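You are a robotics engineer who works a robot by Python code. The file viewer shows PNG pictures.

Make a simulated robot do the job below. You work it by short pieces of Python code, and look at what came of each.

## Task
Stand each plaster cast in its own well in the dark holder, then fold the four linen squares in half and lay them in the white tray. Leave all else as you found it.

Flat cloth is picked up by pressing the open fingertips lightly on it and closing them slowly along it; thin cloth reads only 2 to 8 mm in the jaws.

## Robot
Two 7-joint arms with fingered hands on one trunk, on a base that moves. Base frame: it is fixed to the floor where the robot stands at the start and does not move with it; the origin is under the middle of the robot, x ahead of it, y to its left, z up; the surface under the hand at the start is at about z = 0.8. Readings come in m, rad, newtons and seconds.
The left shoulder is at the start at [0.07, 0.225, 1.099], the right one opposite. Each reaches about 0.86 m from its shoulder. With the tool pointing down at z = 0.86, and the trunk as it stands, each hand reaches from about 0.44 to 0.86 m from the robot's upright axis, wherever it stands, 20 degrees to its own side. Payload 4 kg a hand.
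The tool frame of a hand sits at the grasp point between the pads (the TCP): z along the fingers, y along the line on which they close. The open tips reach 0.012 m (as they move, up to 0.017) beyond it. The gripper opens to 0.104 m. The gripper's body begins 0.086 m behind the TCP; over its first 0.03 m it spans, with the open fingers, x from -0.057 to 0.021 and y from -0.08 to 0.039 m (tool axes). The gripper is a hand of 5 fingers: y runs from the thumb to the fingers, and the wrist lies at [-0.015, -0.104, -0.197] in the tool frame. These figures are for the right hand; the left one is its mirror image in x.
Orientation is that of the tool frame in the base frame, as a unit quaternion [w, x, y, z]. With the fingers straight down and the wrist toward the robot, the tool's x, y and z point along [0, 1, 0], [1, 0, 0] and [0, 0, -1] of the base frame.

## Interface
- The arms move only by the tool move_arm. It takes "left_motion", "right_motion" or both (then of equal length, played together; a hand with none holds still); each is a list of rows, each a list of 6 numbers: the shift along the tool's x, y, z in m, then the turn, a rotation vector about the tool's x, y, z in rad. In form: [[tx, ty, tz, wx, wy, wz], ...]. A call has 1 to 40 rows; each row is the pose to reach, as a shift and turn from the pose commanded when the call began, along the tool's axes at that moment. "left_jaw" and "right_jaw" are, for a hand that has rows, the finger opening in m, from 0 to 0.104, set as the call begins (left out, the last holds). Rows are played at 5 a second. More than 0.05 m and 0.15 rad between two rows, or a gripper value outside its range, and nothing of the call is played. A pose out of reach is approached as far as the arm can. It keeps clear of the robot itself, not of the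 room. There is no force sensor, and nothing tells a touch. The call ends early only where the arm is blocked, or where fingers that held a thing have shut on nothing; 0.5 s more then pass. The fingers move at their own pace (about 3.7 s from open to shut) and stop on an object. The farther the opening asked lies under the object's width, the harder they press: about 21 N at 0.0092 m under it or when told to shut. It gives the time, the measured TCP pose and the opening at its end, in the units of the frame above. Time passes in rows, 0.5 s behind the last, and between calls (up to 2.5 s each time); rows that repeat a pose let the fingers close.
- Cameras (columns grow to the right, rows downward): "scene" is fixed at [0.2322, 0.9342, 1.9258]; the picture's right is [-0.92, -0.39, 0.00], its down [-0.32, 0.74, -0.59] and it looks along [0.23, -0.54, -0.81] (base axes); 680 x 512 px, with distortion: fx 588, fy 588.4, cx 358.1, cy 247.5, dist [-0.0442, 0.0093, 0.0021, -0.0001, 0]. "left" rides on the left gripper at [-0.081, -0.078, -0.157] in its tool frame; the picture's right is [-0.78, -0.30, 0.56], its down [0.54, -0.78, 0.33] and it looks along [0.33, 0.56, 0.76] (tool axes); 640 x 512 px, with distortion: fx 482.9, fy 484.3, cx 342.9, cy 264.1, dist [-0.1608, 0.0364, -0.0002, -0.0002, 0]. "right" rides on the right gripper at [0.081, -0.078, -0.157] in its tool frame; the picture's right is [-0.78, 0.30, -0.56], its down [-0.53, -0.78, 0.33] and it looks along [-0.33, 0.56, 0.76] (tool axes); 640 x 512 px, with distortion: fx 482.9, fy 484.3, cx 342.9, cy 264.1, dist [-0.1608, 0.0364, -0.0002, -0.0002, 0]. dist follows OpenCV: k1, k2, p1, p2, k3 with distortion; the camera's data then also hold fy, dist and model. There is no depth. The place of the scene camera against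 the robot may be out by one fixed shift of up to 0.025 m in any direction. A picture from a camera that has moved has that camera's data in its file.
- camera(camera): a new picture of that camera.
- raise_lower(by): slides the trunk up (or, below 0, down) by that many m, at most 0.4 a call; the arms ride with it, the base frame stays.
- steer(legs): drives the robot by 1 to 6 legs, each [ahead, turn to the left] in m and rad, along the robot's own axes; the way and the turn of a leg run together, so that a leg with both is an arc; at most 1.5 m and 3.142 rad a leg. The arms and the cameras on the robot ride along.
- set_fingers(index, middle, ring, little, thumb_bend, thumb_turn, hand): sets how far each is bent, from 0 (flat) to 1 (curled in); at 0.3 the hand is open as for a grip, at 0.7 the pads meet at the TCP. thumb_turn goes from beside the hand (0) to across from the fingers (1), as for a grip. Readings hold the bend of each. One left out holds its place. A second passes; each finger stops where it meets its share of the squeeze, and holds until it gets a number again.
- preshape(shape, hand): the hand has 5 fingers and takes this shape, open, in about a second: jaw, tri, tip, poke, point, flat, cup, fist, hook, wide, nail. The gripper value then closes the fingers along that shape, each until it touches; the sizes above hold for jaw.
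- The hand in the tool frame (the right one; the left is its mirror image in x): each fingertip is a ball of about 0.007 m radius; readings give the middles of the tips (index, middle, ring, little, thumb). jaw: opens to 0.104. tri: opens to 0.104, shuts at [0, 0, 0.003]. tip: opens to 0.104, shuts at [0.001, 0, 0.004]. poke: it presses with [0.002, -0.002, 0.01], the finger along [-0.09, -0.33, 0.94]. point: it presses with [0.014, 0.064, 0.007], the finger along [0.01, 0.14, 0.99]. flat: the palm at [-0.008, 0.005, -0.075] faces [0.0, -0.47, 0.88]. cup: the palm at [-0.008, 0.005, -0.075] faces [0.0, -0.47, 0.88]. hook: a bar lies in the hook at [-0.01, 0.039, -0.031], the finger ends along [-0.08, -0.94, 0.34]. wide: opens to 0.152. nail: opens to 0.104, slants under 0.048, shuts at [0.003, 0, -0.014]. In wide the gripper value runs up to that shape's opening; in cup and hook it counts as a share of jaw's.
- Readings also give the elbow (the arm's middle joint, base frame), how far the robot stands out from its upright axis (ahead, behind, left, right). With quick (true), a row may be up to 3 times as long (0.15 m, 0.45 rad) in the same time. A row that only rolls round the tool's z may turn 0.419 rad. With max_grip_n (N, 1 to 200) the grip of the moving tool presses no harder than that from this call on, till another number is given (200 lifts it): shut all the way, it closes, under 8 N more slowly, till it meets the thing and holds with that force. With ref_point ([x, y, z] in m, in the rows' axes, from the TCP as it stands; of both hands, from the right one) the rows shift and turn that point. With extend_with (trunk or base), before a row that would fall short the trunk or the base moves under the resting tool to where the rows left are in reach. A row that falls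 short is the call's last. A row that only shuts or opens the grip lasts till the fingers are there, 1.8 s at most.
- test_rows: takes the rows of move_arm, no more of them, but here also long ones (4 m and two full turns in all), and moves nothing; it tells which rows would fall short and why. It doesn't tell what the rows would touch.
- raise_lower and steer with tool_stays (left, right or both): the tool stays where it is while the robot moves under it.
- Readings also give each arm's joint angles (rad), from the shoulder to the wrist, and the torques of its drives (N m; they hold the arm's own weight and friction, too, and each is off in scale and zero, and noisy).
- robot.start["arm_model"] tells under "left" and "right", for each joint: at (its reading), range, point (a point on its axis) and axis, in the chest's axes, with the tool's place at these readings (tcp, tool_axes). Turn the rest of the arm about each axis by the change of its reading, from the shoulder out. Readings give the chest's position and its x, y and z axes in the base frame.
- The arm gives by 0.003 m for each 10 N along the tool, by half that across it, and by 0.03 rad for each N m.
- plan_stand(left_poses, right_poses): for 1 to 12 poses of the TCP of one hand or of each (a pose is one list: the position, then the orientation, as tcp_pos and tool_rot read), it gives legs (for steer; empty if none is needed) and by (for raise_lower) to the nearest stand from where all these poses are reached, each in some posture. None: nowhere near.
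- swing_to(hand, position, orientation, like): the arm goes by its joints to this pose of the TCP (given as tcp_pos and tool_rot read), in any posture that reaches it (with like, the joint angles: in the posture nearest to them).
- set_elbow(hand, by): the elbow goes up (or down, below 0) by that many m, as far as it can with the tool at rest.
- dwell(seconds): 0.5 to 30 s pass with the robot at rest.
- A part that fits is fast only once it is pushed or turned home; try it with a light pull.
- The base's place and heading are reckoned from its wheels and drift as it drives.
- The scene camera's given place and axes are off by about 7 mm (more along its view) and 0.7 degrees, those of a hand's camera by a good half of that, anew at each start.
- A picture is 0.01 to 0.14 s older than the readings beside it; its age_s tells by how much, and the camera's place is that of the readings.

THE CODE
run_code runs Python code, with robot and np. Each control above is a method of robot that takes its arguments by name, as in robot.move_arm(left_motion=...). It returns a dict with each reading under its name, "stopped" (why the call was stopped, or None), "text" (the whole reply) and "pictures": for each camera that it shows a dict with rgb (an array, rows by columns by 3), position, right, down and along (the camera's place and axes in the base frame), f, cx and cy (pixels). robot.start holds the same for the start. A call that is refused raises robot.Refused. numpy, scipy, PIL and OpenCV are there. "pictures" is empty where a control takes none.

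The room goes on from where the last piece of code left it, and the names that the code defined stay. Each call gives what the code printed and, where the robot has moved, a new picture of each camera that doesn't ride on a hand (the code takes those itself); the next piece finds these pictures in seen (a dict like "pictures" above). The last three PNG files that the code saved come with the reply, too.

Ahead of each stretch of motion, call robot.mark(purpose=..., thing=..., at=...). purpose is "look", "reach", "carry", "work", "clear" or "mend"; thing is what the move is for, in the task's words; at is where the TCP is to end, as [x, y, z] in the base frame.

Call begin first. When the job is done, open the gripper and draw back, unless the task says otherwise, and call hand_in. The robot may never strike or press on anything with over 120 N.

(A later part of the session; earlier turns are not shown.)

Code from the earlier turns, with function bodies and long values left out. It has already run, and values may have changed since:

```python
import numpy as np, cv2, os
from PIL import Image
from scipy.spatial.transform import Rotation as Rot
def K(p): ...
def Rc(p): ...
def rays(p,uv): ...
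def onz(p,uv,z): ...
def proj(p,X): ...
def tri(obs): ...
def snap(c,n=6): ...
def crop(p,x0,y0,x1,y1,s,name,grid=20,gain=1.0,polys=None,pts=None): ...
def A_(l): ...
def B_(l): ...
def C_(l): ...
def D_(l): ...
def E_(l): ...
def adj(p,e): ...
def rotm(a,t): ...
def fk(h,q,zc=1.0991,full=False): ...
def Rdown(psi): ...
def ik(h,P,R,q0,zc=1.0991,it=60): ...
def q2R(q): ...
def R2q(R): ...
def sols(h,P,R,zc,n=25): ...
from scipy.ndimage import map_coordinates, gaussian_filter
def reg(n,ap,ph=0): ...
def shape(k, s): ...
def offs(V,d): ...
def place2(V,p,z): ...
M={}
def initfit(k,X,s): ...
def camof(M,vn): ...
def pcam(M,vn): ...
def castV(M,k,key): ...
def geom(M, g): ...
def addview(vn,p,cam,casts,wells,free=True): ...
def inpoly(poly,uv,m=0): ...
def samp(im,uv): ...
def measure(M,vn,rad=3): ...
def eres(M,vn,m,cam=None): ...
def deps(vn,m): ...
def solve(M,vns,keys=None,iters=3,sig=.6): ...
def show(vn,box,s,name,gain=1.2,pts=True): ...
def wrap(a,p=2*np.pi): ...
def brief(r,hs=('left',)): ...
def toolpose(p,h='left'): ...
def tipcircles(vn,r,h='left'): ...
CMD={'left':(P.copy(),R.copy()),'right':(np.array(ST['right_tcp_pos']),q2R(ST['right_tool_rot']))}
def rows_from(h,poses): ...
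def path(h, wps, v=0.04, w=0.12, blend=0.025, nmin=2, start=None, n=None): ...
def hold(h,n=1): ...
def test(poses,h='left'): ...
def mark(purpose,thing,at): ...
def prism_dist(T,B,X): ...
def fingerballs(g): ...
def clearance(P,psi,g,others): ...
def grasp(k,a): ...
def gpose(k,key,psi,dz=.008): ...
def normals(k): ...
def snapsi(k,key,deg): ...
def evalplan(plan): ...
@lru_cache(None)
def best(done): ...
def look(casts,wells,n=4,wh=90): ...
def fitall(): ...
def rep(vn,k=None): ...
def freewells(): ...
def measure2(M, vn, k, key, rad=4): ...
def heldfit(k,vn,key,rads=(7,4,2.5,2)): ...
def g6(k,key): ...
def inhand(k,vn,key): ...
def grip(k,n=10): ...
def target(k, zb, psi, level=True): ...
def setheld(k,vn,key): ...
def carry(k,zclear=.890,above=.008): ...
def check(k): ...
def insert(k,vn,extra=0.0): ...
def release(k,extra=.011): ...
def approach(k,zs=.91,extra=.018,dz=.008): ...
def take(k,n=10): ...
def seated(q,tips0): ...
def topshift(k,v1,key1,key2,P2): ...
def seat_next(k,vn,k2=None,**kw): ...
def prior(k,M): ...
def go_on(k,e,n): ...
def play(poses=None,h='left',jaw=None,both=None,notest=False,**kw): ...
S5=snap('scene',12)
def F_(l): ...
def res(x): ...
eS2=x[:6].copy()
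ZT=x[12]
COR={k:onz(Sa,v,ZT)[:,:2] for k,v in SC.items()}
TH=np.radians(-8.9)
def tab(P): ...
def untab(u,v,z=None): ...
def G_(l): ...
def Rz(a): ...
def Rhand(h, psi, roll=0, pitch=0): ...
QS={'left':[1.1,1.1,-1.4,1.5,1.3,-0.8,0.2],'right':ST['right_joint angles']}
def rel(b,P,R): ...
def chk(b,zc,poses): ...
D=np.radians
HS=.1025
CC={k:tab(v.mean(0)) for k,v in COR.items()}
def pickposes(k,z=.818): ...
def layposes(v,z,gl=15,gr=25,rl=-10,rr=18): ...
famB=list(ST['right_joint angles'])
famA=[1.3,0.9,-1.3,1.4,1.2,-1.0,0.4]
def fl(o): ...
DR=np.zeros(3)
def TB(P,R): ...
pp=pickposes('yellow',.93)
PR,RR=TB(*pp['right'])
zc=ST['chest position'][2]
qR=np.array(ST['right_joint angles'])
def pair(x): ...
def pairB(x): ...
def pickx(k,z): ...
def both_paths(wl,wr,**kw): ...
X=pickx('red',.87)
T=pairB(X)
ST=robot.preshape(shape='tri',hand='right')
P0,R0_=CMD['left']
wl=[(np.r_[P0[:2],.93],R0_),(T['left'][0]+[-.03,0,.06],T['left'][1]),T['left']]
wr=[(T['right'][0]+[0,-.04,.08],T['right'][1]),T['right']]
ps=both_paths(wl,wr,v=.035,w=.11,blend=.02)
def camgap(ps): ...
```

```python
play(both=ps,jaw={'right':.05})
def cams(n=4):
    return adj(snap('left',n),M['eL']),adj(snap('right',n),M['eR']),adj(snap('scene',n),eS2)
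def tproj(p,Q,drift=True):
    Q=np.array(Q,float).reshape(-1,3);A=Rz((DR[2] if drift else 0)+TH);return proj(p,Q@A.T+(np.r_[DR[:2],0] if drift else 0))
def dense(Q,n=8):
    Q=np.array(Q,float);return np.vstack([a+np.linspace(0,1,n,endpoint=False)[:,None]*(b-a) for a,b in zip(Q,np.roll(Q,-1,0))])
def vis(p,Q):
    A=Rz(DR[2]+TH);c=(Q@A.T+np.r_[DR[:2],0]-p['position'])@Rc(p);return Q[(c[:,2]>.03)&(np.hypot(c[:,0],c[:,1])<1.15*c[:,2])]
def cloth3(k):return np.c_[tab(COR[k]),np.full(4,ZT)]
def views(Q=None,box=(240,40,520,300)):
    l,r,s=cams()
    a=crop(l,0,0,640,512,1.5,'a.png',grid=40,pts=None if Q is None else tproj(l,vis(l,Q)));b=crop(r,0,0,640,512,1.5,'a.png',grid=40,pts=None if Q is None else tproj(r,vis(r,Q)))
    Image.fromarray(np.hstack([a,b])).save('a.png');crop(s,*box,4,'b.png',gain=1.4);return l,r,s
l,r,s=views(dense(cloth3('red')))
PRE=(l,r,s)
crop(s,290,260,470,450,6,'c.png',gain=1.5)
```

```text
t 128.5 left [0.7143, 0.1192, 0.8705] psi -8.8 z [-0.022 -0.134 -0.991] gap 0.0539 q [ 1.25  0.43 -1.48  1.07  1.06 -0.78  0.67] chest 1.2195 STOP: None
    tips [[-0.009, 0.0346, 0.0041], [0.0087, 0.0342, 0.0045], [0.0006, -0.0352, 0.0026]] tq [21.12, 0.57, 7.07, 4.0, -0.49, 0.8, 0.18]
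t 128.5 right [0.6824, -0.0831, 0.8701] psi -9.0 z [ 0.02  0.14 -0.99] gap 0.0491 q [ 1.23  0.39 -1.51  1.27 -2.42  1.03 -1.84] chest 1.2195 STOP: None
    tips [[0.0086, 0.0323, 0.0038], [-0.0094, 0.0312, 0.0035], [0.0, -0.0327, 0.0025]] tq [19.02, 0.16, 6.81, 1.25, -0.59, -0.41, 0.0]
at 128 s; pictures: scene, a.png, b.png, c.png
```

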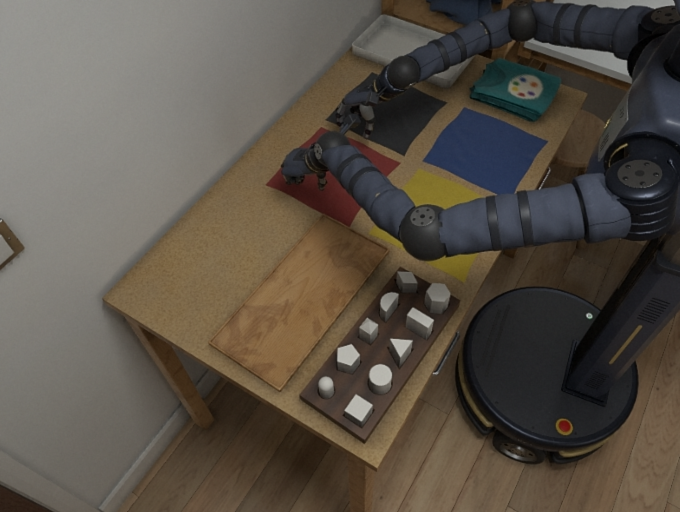

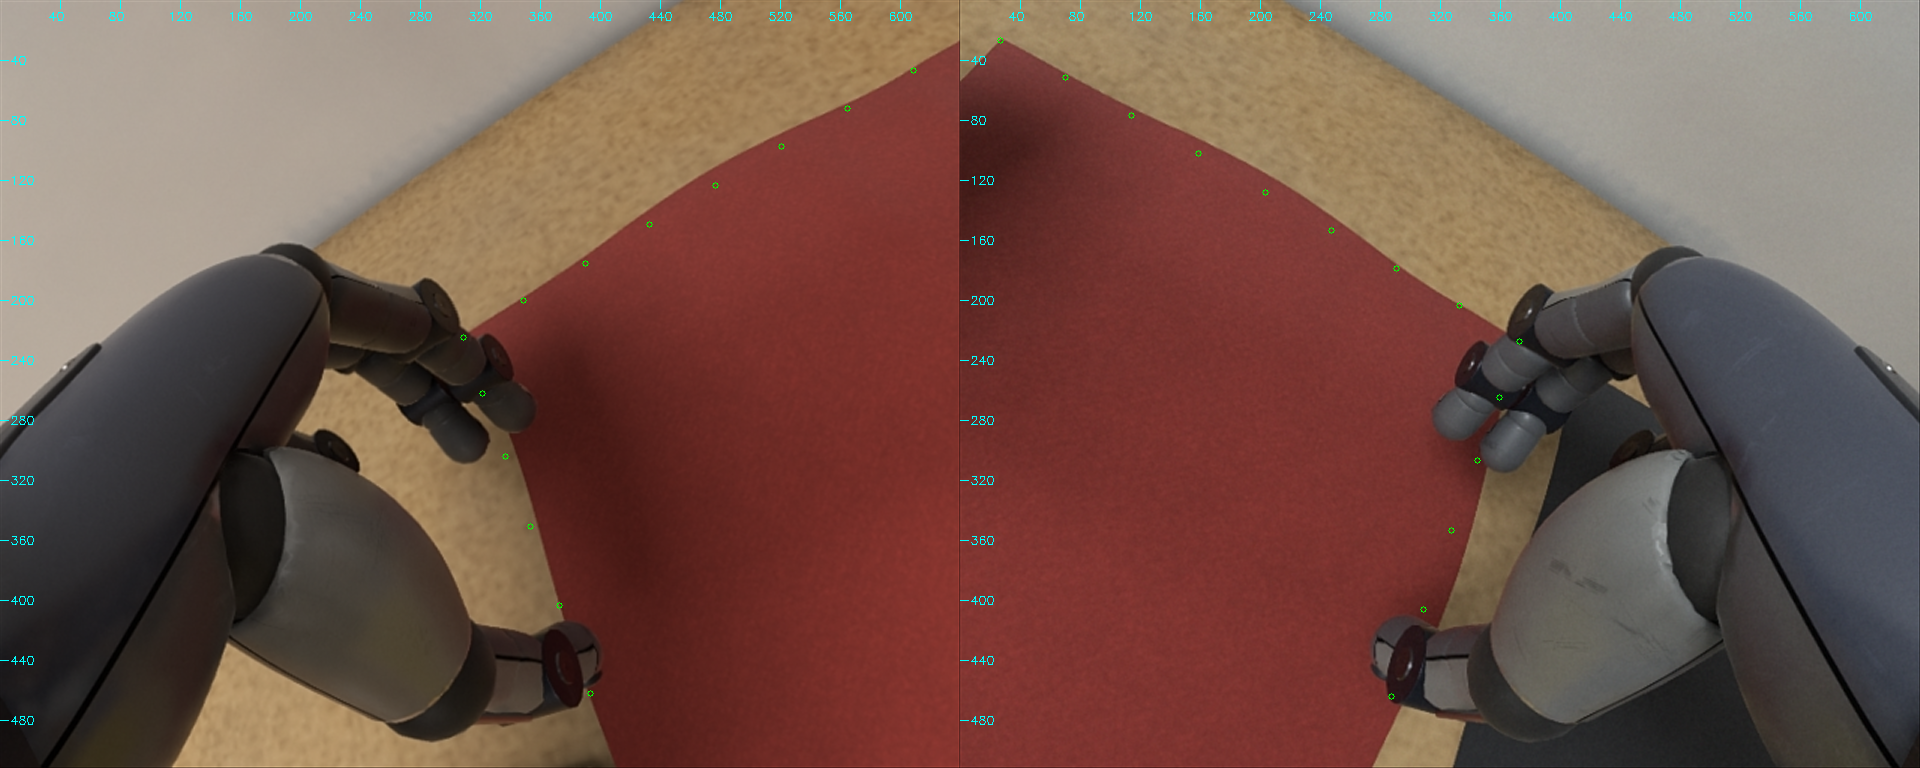

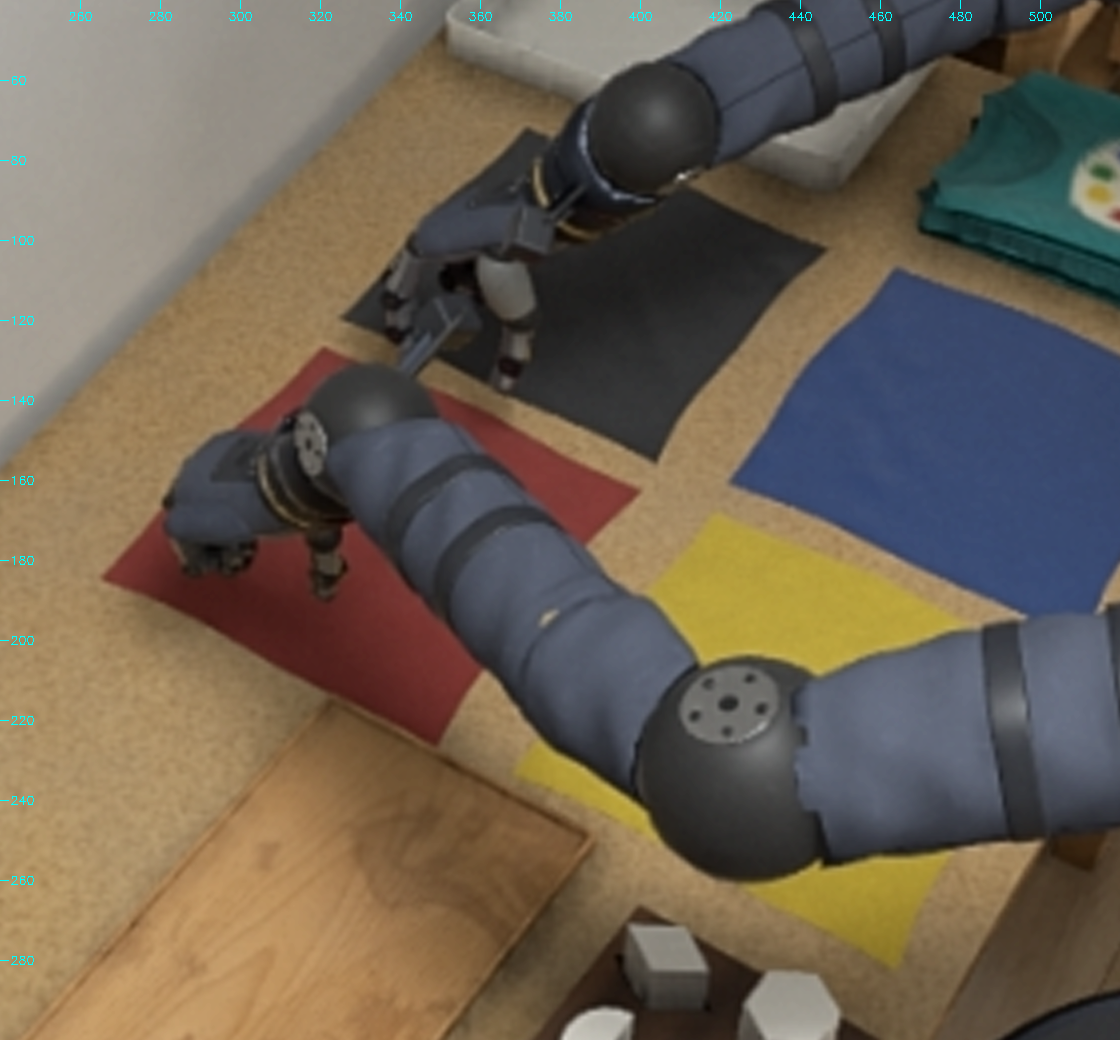

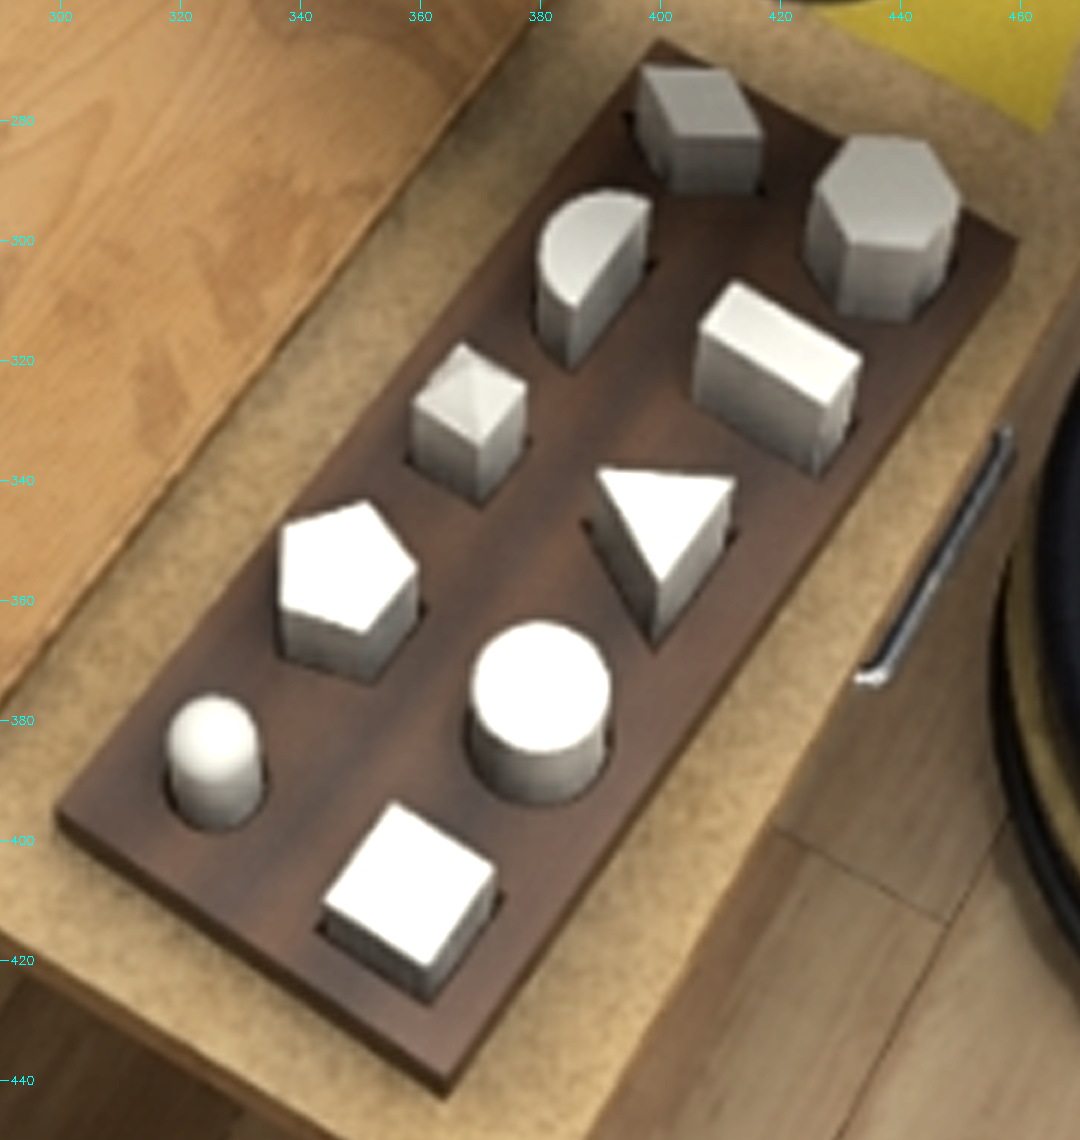

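```python
def ortho(p,u0,u1,v0,v1,z,res=.001,drift=True):
    U,V=np.meshgrid(np.arange(u1,u0,-res),np.arange(v1,v0,-res),indexing='ij');Q=np.c_[U.ravel(),V.ravel(),np.full(U.size,z)]
    A=Rz((DR[2] if drift else 0)+TH);X=Q@A.T+(np.r_[DR[:2],0] if drift else 0);c=(X-p['position'])@Rc(p)
    uv=proj(p,X);uv[(c[:,2]<.03)|(np.hypot(c[:,0],c[:,1])>1.15*c[:,2])]=-50;uv=uv.reshape(*U.shape,2).astype(np.float32)
    return cv2.remap(p['f32'],uv[...,0],uv[...,1],cv2.INTER_CUBIC)
def hp(a):a=a.mean(2);return gaussian_filter(a,1)-gaussian_filter(a,5)
for z in np.arange(.800,.815,.001):
    a=hp(ortho(l,.83,.89,.07,.18,z));b=hp(ortho(r,.825,.895,.065,.185,z))
    m=cv2.matchTemplate(b.astype(np.float32),a[5:-5,5:-5].astype(np.float32),cv2.TM_CCOEFF_NORMED);j=np.unravel_index(m.argmax(),m.shape);print(round(z,3),m.max().round(2),np.array(j)-10,end=' | ')
def ogrid(o,u1,v1,res,name,gain=1.2,step=.05):
    o=np.clip(o*gain,0,255).astype(np.uint8).copy()
    for u in np.arange(np.floor(u1/step)*step,u1-o.shape[0]*res,-step):
        y=int(round((u1-u)/res));cv2.line(o,(0,y),(o.shape[1],y),(0,200,200),1);cv2.putText(o,'%.2f'%u,(2,y-2),0,.45,(0,255,255),1)
    for v in np.arange(np.floor(v1/step)*step,v1-o.shape[1]*res,-step):
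        x=int(round((v1-v)/res));cv2.line(o,(x,0),(x,o.shape[0]),(0,200,200),1);cv2.putText(o,'%.2f'%v,(x+2,12),0,.45,(0,255,255),1)
    Image.fromarray(o).save(name);return o
a=ogrid(ortho(l,.6,1.0,-.05,.33,ZT,.0005),1.0,.33,.0005,'a.png');b=ogrid(ortho(r,.6,1.0,-.08,.3,ZT,.0005),1.0,.3,.0005,'a.png');Image.fromarray(np.hstack([a,b])).save('a.png')
_=ogrid(ortho(adj(S5,eS2),.2,1.0,-.6,.35,ZT,.0008),1.0,.35,.0008,'b.png',1.4)
```

```text
0.8 0.94 [ 0 -2] | 0.801 0.92 [ 0 -1] | 0.802 0.95 [ 0 -1] | 0.803 0.93 [ 0 -1] | 0.804 0.94 [0 0] | 0.805 0.95 [0 0] | 0.806 0.93 [0 1] | 0.807 0.95 [0 1] | 0.808 0.94 [0 1] | 0.809 0.94 [0 2] | 0.81 0.95 [0 2] | 0.811 0.93 [0 3] | 0.812 0.96 [0 3] | 0.813 0.94 [0 3] | 0.814 0.95 [0 4] |
at 128 s; pictures: a.png, b.png
```

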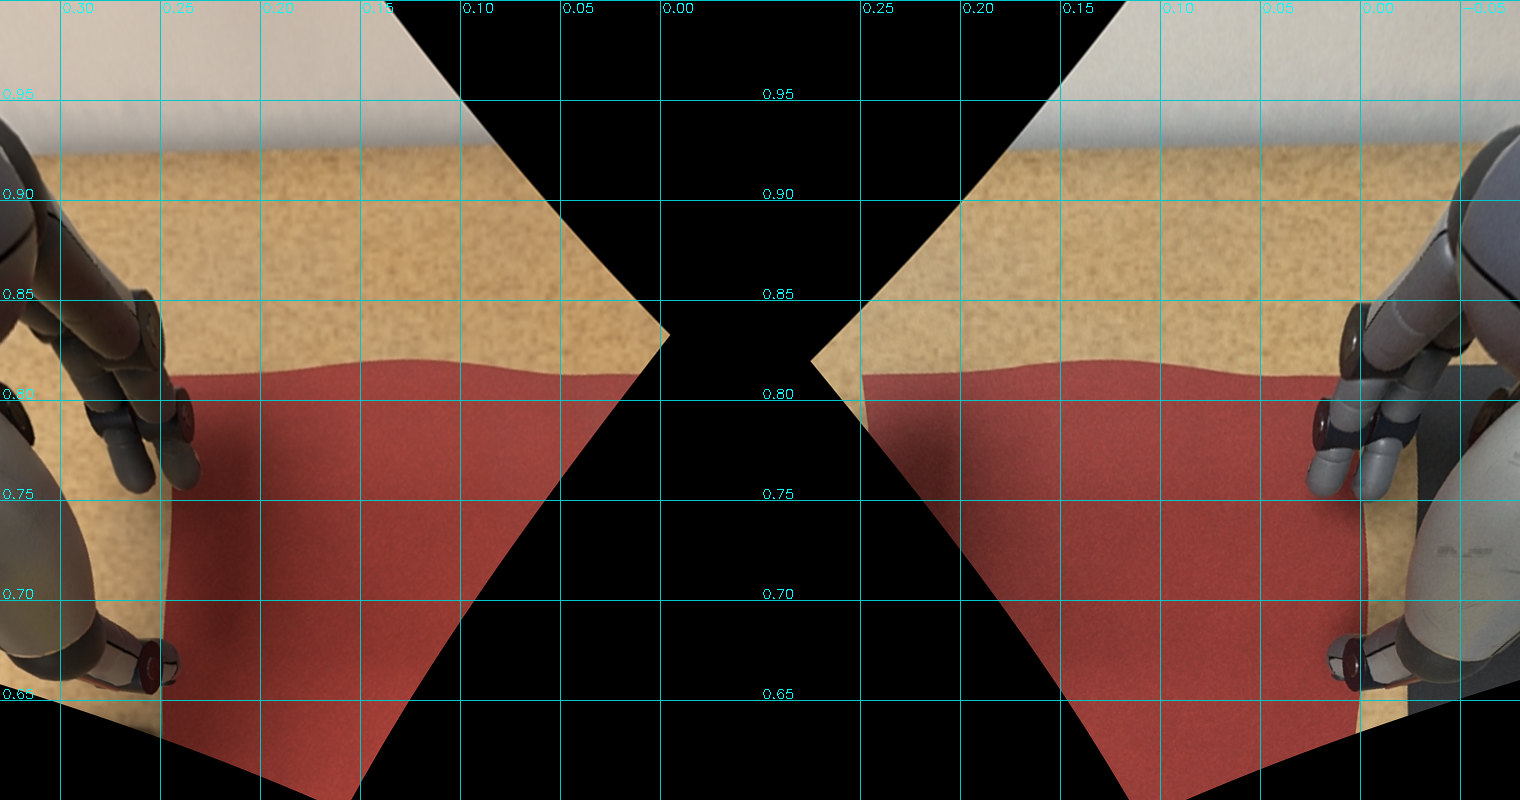

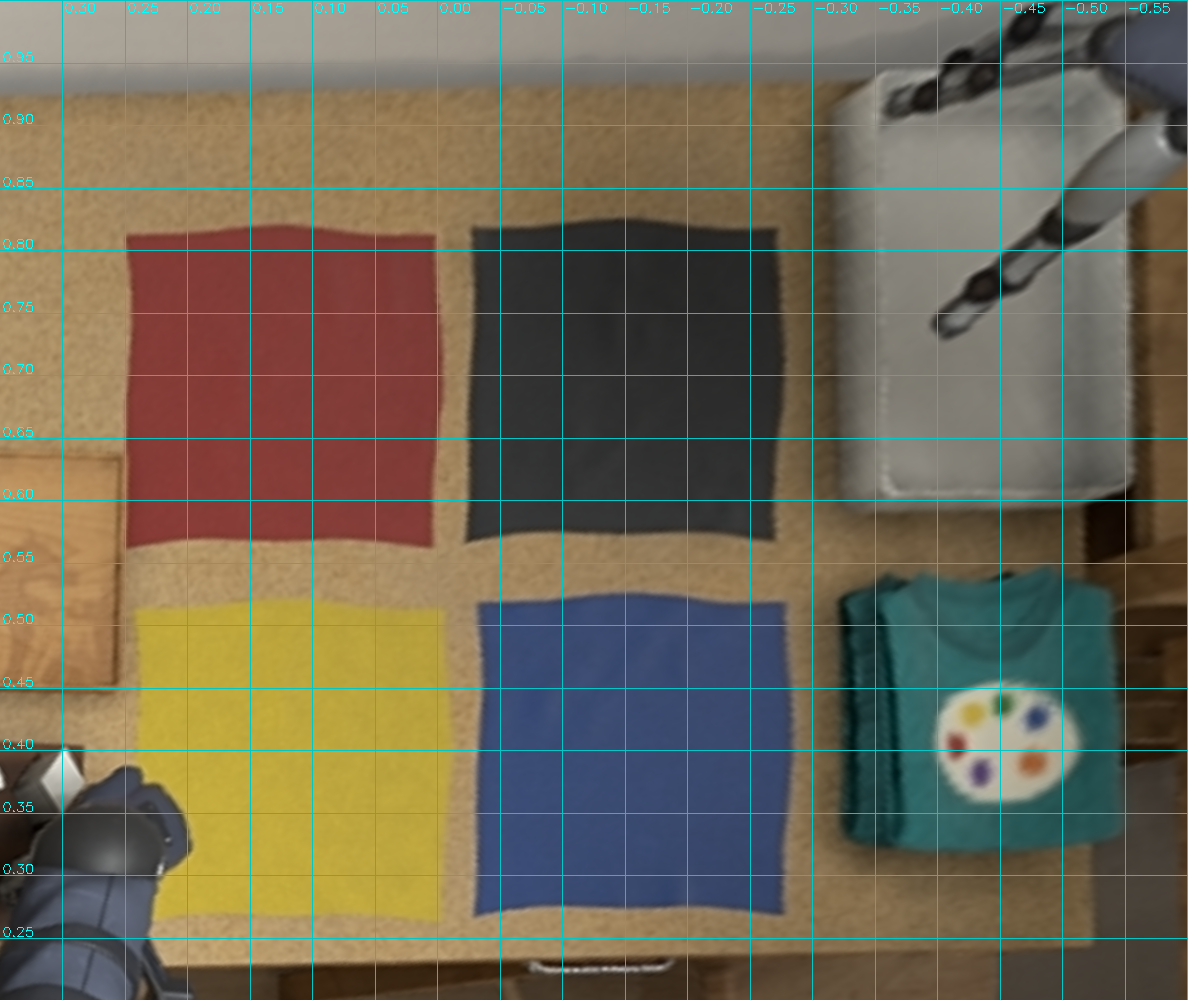

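```python
CC['red']=np.array([.690,.122])
XC=None
def pairpath(xs,v=.035,w=.10,blend=.02,n=None,x0=None):
    xs=np.array([XC if x0 is None else x0]+list(xs),float)
    def step(a,b):
        A,B=pair(a),pair(b);return max(max(np.linalg.norm(A[h][0]-B[h][0])/v,Rot.from_matrix(A[h][1].T@B[h][1]).magnitude()/w) for h in A)
    s=np.r_[0,np.cumsum([max(step(a,b),1e-4) for a,b in zip(xs,xs[1:])])];T=s[-1]
    n=n or max(2,int(np.ceil(T+1.5)));a=min(1.5,n/2);vv=T/(n-a);out=[]
    for t in range(1,n+1):
        u=vv*t*t/(2*a) if t<a else (T-vv*(n-t)**2/(2*a) if t>n-a else vv*(t-a/2))
        u=min(max(u,0),T);b=min(blend/v,u,T-u);us=np.clip(u+np.linspace(-b,b,9),0,T)
        out.append(np.array([np.interp(us,s,xs[:,i]).mean() for i in range(9)]))
    return out
def toposes(xl):
    L=[pairB(x) for x in xl];return {h:[p[h] for p in L] for h in('left','right')}
def pgo(xl,**kw):
    global XC
    r=play(both=toposes(xl),**kw);XC=np.array(xl[-1]);return r
def force(h,r0,r1):
    q=np.array(r1[h+'_joint angles']);p,Rt,ax,pt=fk(h,q,r1['chest position'][2],True);J=np.cross(ax,p-pt)
    d=np.array(r1[h+'_joint torques'])-np.array(r0[h+'_joint torques']);return -np.linalg.lstsq(J,d,rcond=None)[0]
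def give():
    for h in('left','right'):
        R=q2R(ST[h+'_tool_rot']);tp=np.array(ST[h+'_tcp_pos'])+np.array(ST[h+'_fingertips'])[[0,1,4]]@R.T
        print(h,'give mm',(np.array(ST[h+'_tcp_pos'])-CMD[h][0])*1000,'tip z',tp[:,2])
XC=X.copy();r0=ST
x=pickx('red',.8165);mark('reach','linen square (red)',pairB(x)['right'][0])
xl=pairpath([pickx('red',.824)],v=.02)+[pickx('red',.8195),x]
pgo(xl,jaw=.046);give();print(force('left',r0,ST),force('right',r0,ST))
l,r,s=views()
```

```text
t 130.1 left [0.7172, 0.1148, 0.8176] psi -8.8 z [-0.022 -0.134 -0.991] gap 0.0451 q [ 1.17  0.36 -1.47  0.92  1.04 -0.68  0.62] chest 1.2195 STOP: None
    tips [[-0.0079, 0.0293, 0.004], [0.0086, 0.0295, 0.0039], [-0.0006, -0.0316, 0.0029]] tq [20.91, 0.37, 6.66, 4.6, -0.43, 0.76, 0.14]
t 130.1 right [0.6844, -0.0878, 0.817] psi -9.0 z [ 0.02  0.14 -0.99] gap 0.0452 q [ 1.16  0.36 -1.54  1.16 -2.47  0.92 -1.83] chest 1.2195 STOP: None
    tips [[0.0092, 0.0294, 0.0041], [-0.0089, 0.0305, 0.0035], [0.0008, -0.031, 0.0027]] tq [18.05, -0.74, 6.32, 0.62, -0.57, -0.48, 0.02]
left give mm [ 0.7752 -0.2468  1.1   ] tip z [0.8147 0.8125 0.8148]
right give mm [-0.3092 -0.3151  0.5   ] tip z [0.8142 0.8122 0.8145]
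[ 2.219  -0.0204 -0.9017] [-4.0641 -2.0363  4.3773]
at 130 s; pictures: scene, a.png, b.png
```

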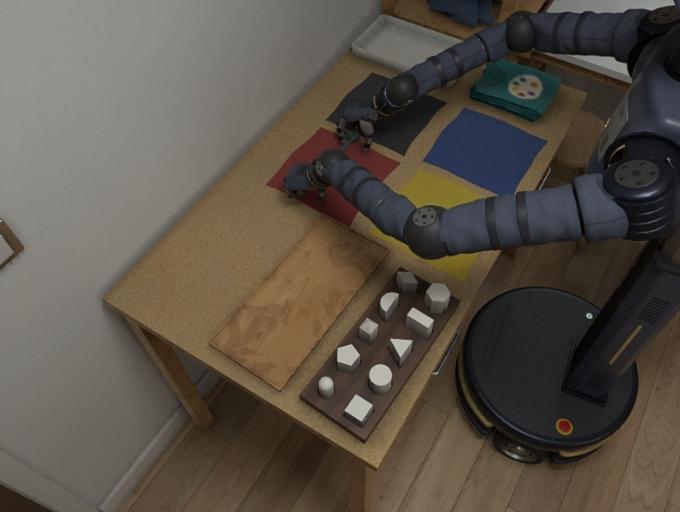

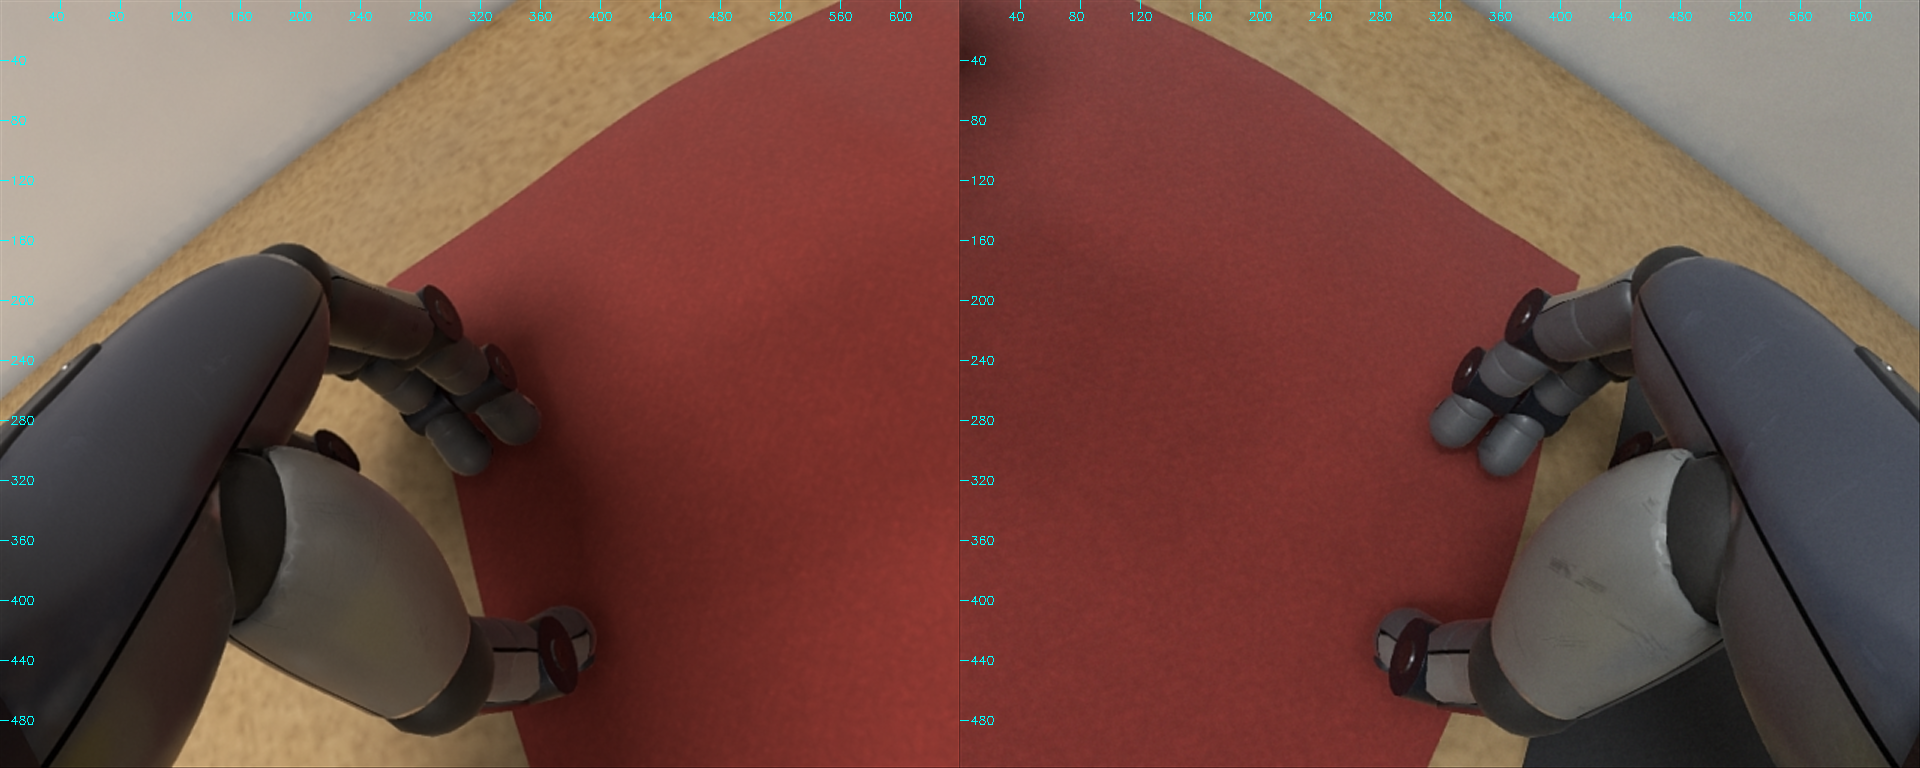

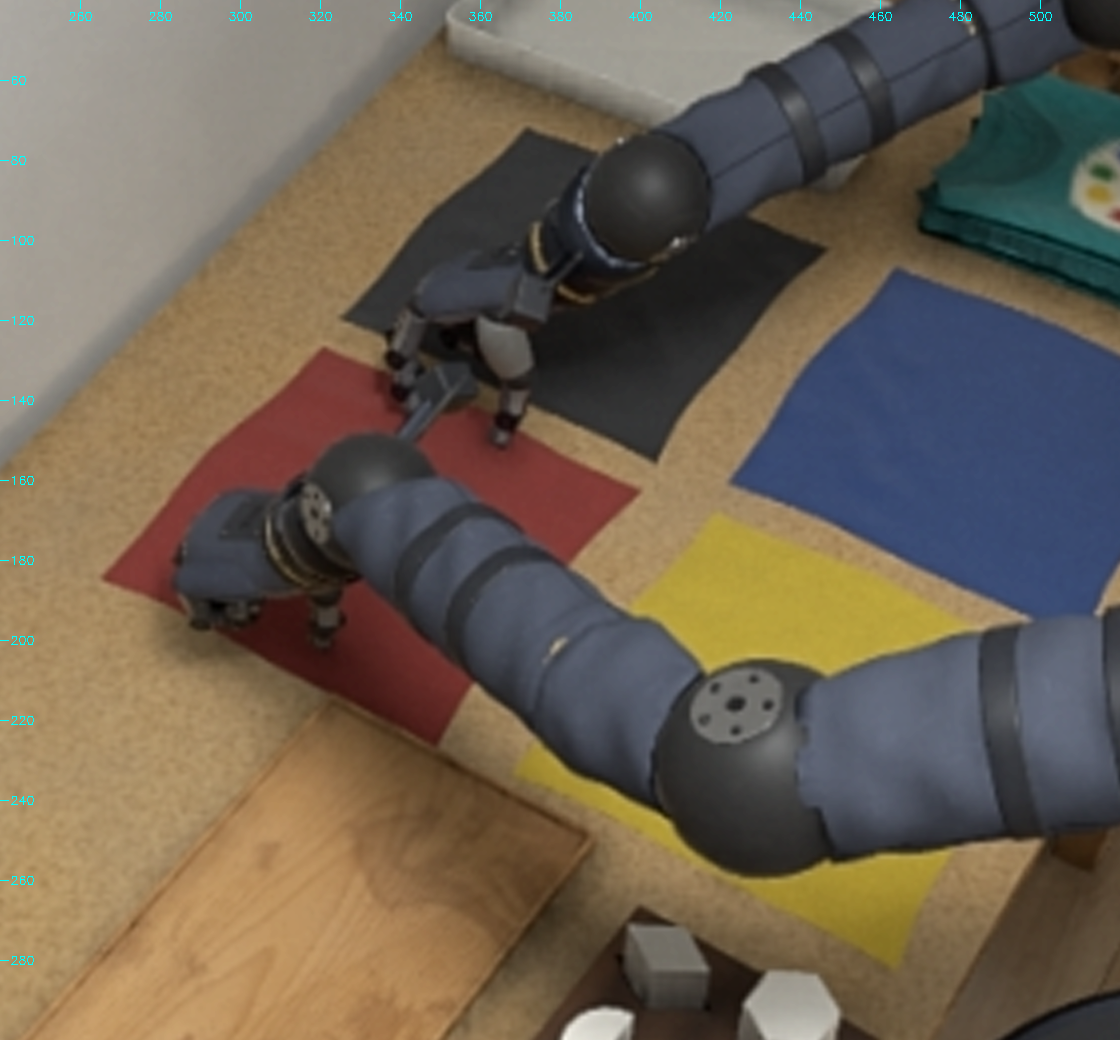

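```python
r1=ST;l1,r1p=l,r
mark('work','linen square (red)',pairB(pickx('red',.814))['right'][0])
pgo([pickx('red',.814)]);give();print(force('left',r1,ST),force('right',r1,ST))
l,r,s=cams()
o=[crop(p,*bx,3,'a.png',gain=2.2) for p,bx in((l1,(260,240,420,470)),(l,(260,240,420,470)),(r1p,(260,240,420,470)),(r,(260,240,420,470)))]
Image.fromarray(np.hstack(o)).save('a.png')
```

```text
t 130.6 left [0.7166, 0.1148, 0.8145] psi -8.8 z [-0.022 -0.134 -0.991] gap 0.0451 q [ 1.16  0.35 -1.47  0.92  1.04 -0.68  0.62] chest 1.2195 STOP: None
    tips [[-0.0079, 0.0293, 0.004], [0.0086, 0.0295, 0.0039], [-0.0006, -0.0316, 0.0029]] tq [20.79, 0.06, 6.09, 3.9, -0.4, 0.9, 0.24]
t 130.6 right [0.6849, -0.0876, 0.8142] psi -9.0 z [ 0.02  0.14 -0.99] gap 0.0452 q [ 1.16  0.35 -1.54  1.15 -2.47  0.91 -1.83] chest 1.2195 STOP: None
    tips [[0.0092, 0.0294, 0.0041], [-0.0089, 0.0305, 0.0035], [0.0008, -0.031, 0.0027]] tq [18.34, -0.68, 6.08, 0.67, -0.65, -0.44, 0.0]
left give mm [ 0.1752 -0.2468  0.5   ] tip z [0.8116 0.8094 0.8117]
right give mm [ 0.1908 -0.1151  0.2   ] tip z [0.8114 0.8094 0.8117]
[-3.5965  0.869   2.8232] [ 0.3513  0.2387 -0.4668]
at 131 s; pictures: scene, a.png
```

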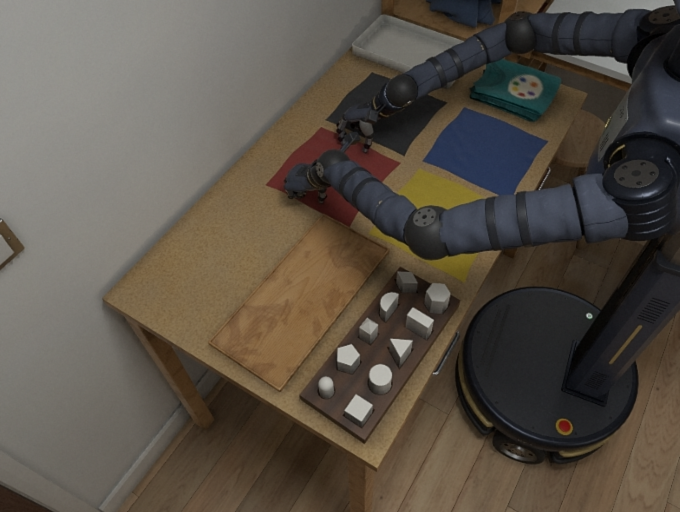

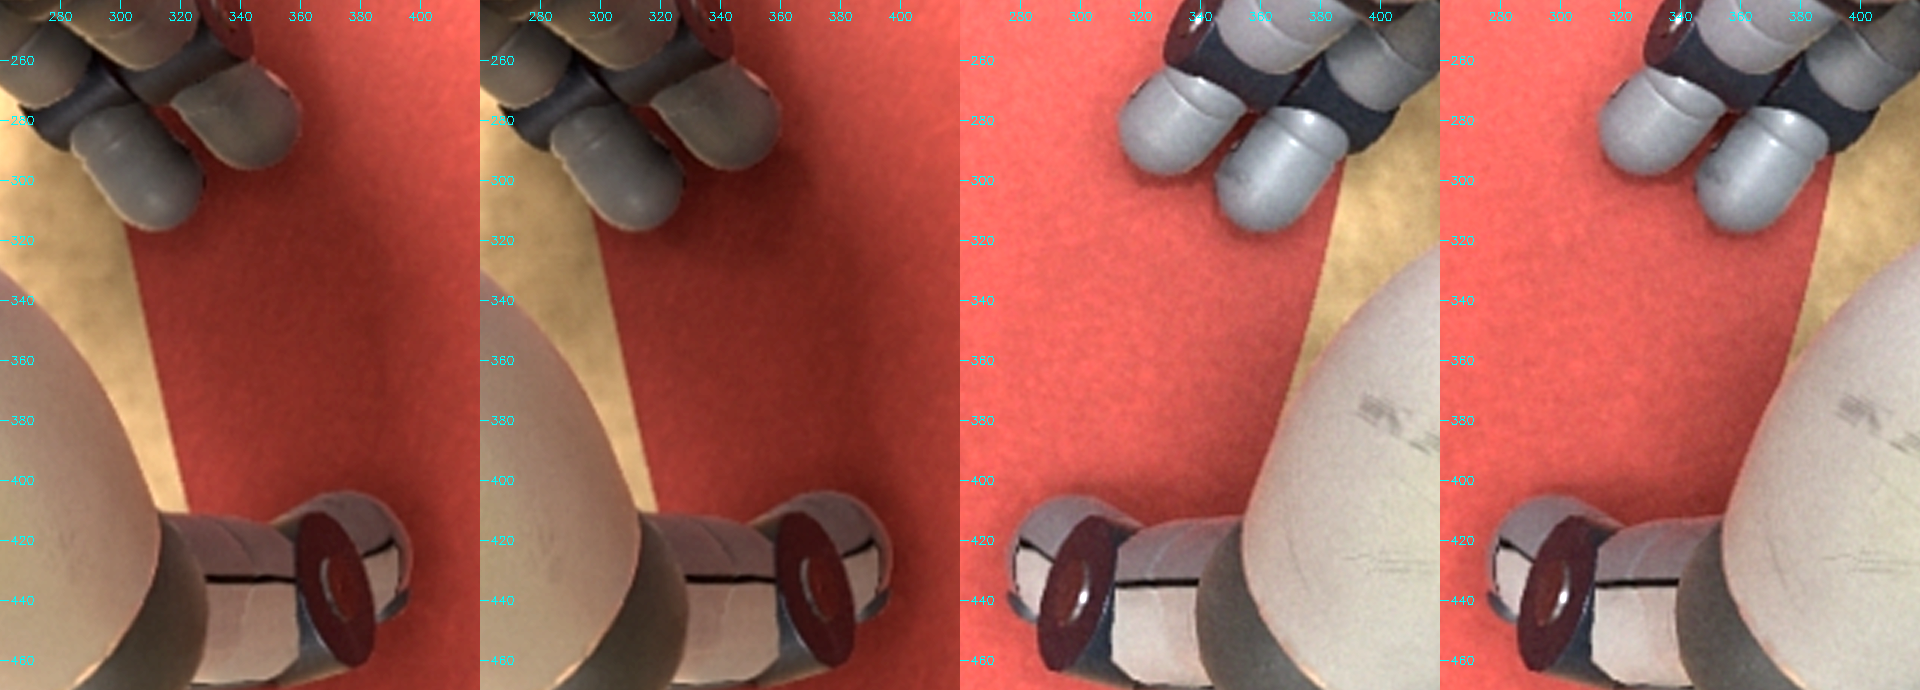

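```python
r1=ST;l1,r1p=l,r
pgo([pickx('red',.8115)]);give();print(force('left',r1,ST),force('right',r1,ST))
l,r,s=cams()
o=[crop(p,*bx,3,'a.png',gain=2.2) for p,bx in((l1,(260,240,420,470)),(l,(260,240,420,470)),(r1p,(260,240,420,470)),(r,(260,240,420,470)))]
Image.fromarray(np.hstack(o)).save('a.png')
```

```text
t 131.7 left [0.7169, 0.1146, 0.8125] psi -8.8 z [-0.016 -0.135 -0.991] gap 0.0452 q [ 1.16  0.35 -1.47  0.91  1.04 -0.67  0.62] chest 1.2196 STOP: None
    tips [[-0.0079, 0.0293, 0.004], [0.0086, 0.0295, 0.0039], [-0.0006, -0.0316, 0.0029]] tq [18.58, -0.22, 5.22, 4.1, -0.29, 0.52, 0.2]
t 131.7 right [0.6848, -0.0875, 0.8132] psi -9.0 z [ 0.024  0.138 -0.99 ] gap 0.0456 q [ 1.16  0.35 -1.54  1.14 -2.48  0.91 -1.83] chest 1.2196 STOP: None
    tips [[0.0092, 0.0294, 0.0041], [-0.0091, 0.031, 0.0046], [0.0008, -0.031, 0.0027]] tq [16.5, -0.26, 5.47, 0.38, -0.24, -0.26, -0.11]
left give mm [ 0.4752 -0.4468  1.    ] tip z [0.8097 0.8076 0.8096]
right give mm [ 0.0908 -0.0151  1.7   ] tip z [0.8105 0.8074 0.8106]
[1.5411 0.3518 2.341 ] [0.7234 0.4132 2.2693]
at 132 s; pictures: scene, a.png
```

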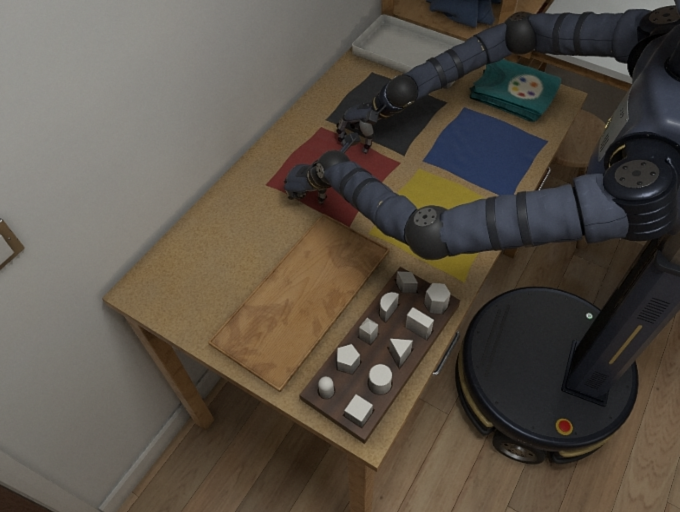

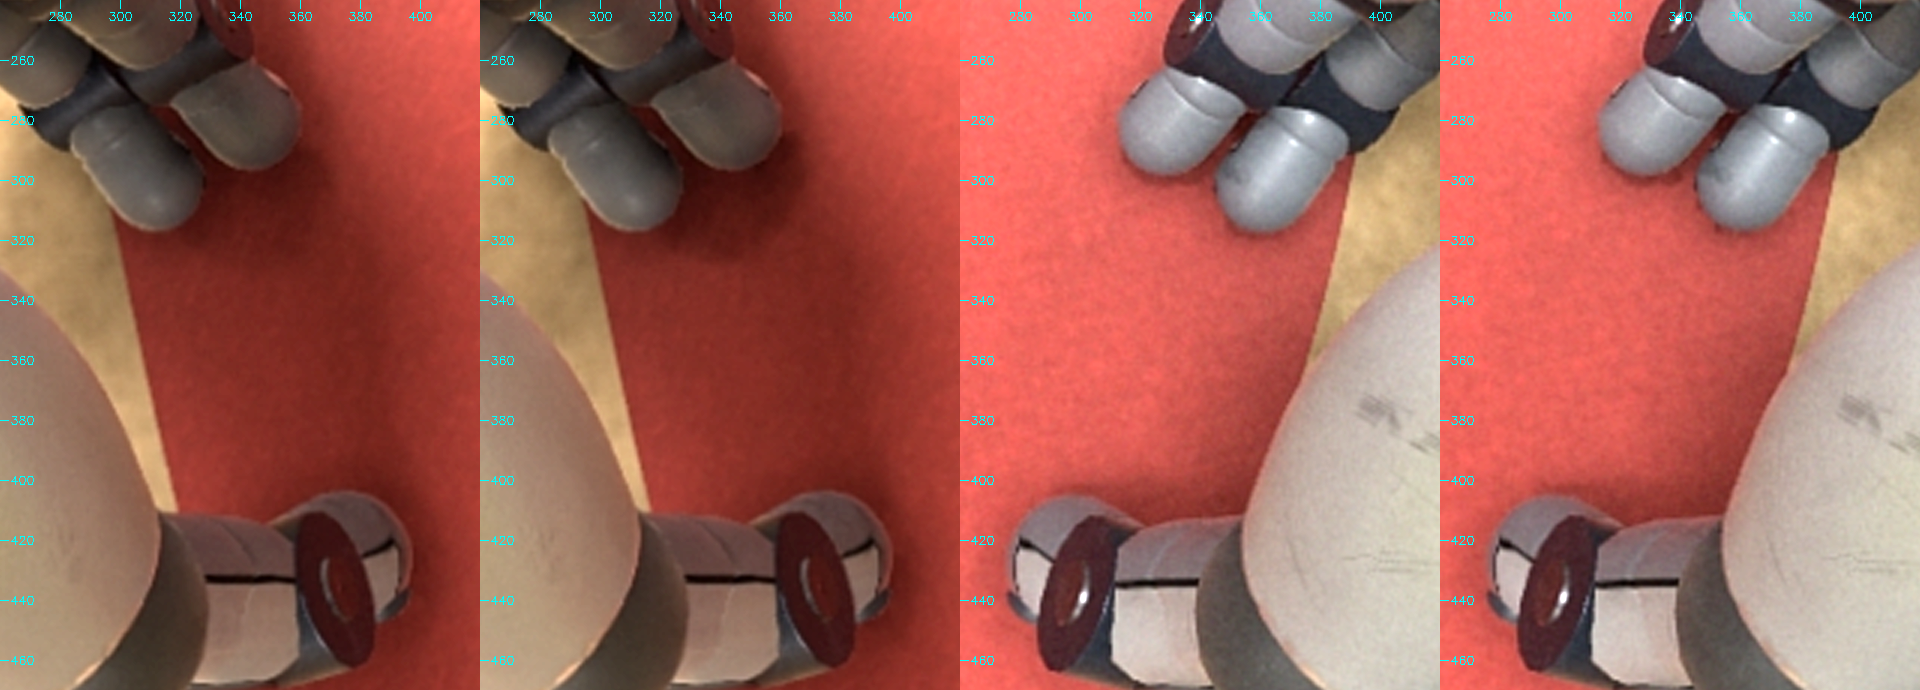

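```python
def pair(x):
    u,v,z,ph,s,gl,gr,rl,rr,pt=x;d=np.array([-np.sin(D(ph)),np.cos(D(ph)),0])*s;c=np.array([u,v,z])
    return {'left':(c+d,Rhand('left',D(ph+gl),D(rl),D(pt))),'right':(c-d,Rhand('right',D(ph+gr),D(rr),D(pt)))}
def pickx(k,z):return np.array([*CC[k],z,0,HS,0,0,8,8.,1.5])
def pairpath(xs,v=.035,w=.10,blend=.02,n=None,x0=None):
    xs=np.array([XC if x0 is None else x0]+list(xs),float)
    def step(a,b):
        A,B=pair(a),pair(b);return max(max(np.linalg.norm(A[h][0]-B[h][0])/v,Rot.from_matrix(A[h][1].T@B[h][1]).magnitude()/w) for h in A)
    s=np.r_[0,np.cumsum([max(step(a,b),1e-4) for a,b in zip(xs,xs[1:])])];T=s[-1]
    n=n or max(2,int(np.ceil(T+1.5)));a=min(1.5,n/2);vv=T/(n-a);out=[]
    for t in range(1,n+1):
        u=vv*t*t/(2*a) if t<a else (T-vv*(n-t)**2/(2*a) if t>n-a else vv*(t-a/2))
        u=min(max(u,0),T);b=min(blend/v,u,T-u);us=np.clip(u+np.linspace(-b,b,9),0,T)
        out.append(np.array([np.interp(us,s,xs[:,i]).mean() for i in range(xs.shape[1])]))
    return out
ZP_=.8107
pgo([pickx('red',ZP_)]);give()
pgo([pickx('red',ZP_)]*8,jaw=0,max_grip_n=15);give()
l,r,s=views()
```

```text
t 132.4 left [0.7164, 0.1144, 0.8126] psi -8.8 z [ 0.007 -0.143 -0.99 ] gap 0.0449 q [ 1.15  0.36 -1.47  0.94  1.   -0.65  0.66] chest 1.2196 STOP: None
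    tips [[-0.0079, 0.0293, 0.004], [0.0086, 0.0295, 0.0039], [-0.0006, -0.0316, 0.0029]] tq [18.84, -1.11, 5.34, 3.82, -0.07, 0.45, 0.12]
t 132.4 right [0.6848, -0.0875, 0.8126] psi -9.0 z [ 0.046  0.131 -0.99 ] gap 0.0452 q [ 1.15  0.35 -1.55  1.16 -2.52  0.91 -1.8 ] chest 1.2196 STOP: None
    tips [[0.0092, 0.0294, 0.0041], [-0.0093, 0.0297, 0.0038], [0.0008, -0.031, 0.0027]] tq [16.59, -0.38, 5.4, 0.41, -0.26, -0.17, -0.09]
left give mm [-0.0248 -0.6468  1.9   ] tip z [0.8106 0.8084 0.8089]
right give mm [ 0.0908 -0.0151  1.9   ] tip z [0.8105 0.8083 0.8093]
t 136.6 left [0.7158, 0.113, 0.8123] psi -8.8 z [ 0.006 -0.145 -0.989] gap 0.0 q [ 1.15  0.36 -1.47  0.94  1.   -0.65  0.66] chest 1.2195 STOP: None
    tips [[-0.0083, 0.0, 0.0034], [0.0082, -0.0075, 0.001], [-0.0011, -0.0075, 0.0021]] tq [18.91, 2.01, 5.34, 2.42, -0.63, 0.18, 0.05]
t 136.6 right [0.6842, -0.0874, 0.8124] psi -9.0 z [ 0.047  0.129 -0.99 ] gap 0.0 q [ 1.15  0.36 -1.55  1.16 -2.52  0.91 -1.8 ] chest 1.2195 STOP: None
    tips [[0.004, -0.0016, 0.0029], [-0.0088, 0.0139, 0.0021], [-0.0054, -0.0002, 0.0004]] tq [17.39, 1.99, 5.38, -0.19, -0.76, 0.13, -0.08]
left give mm [-0.6248 -2.0468  1.6   ] tip z [0.8101 0.8099 0.8102]
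right give mm [-0.5092  0.0849  1.7   ] tip z [0.81   0.8095 0.8113]
at 137 s; pictures: scene, a.png, b.png
```

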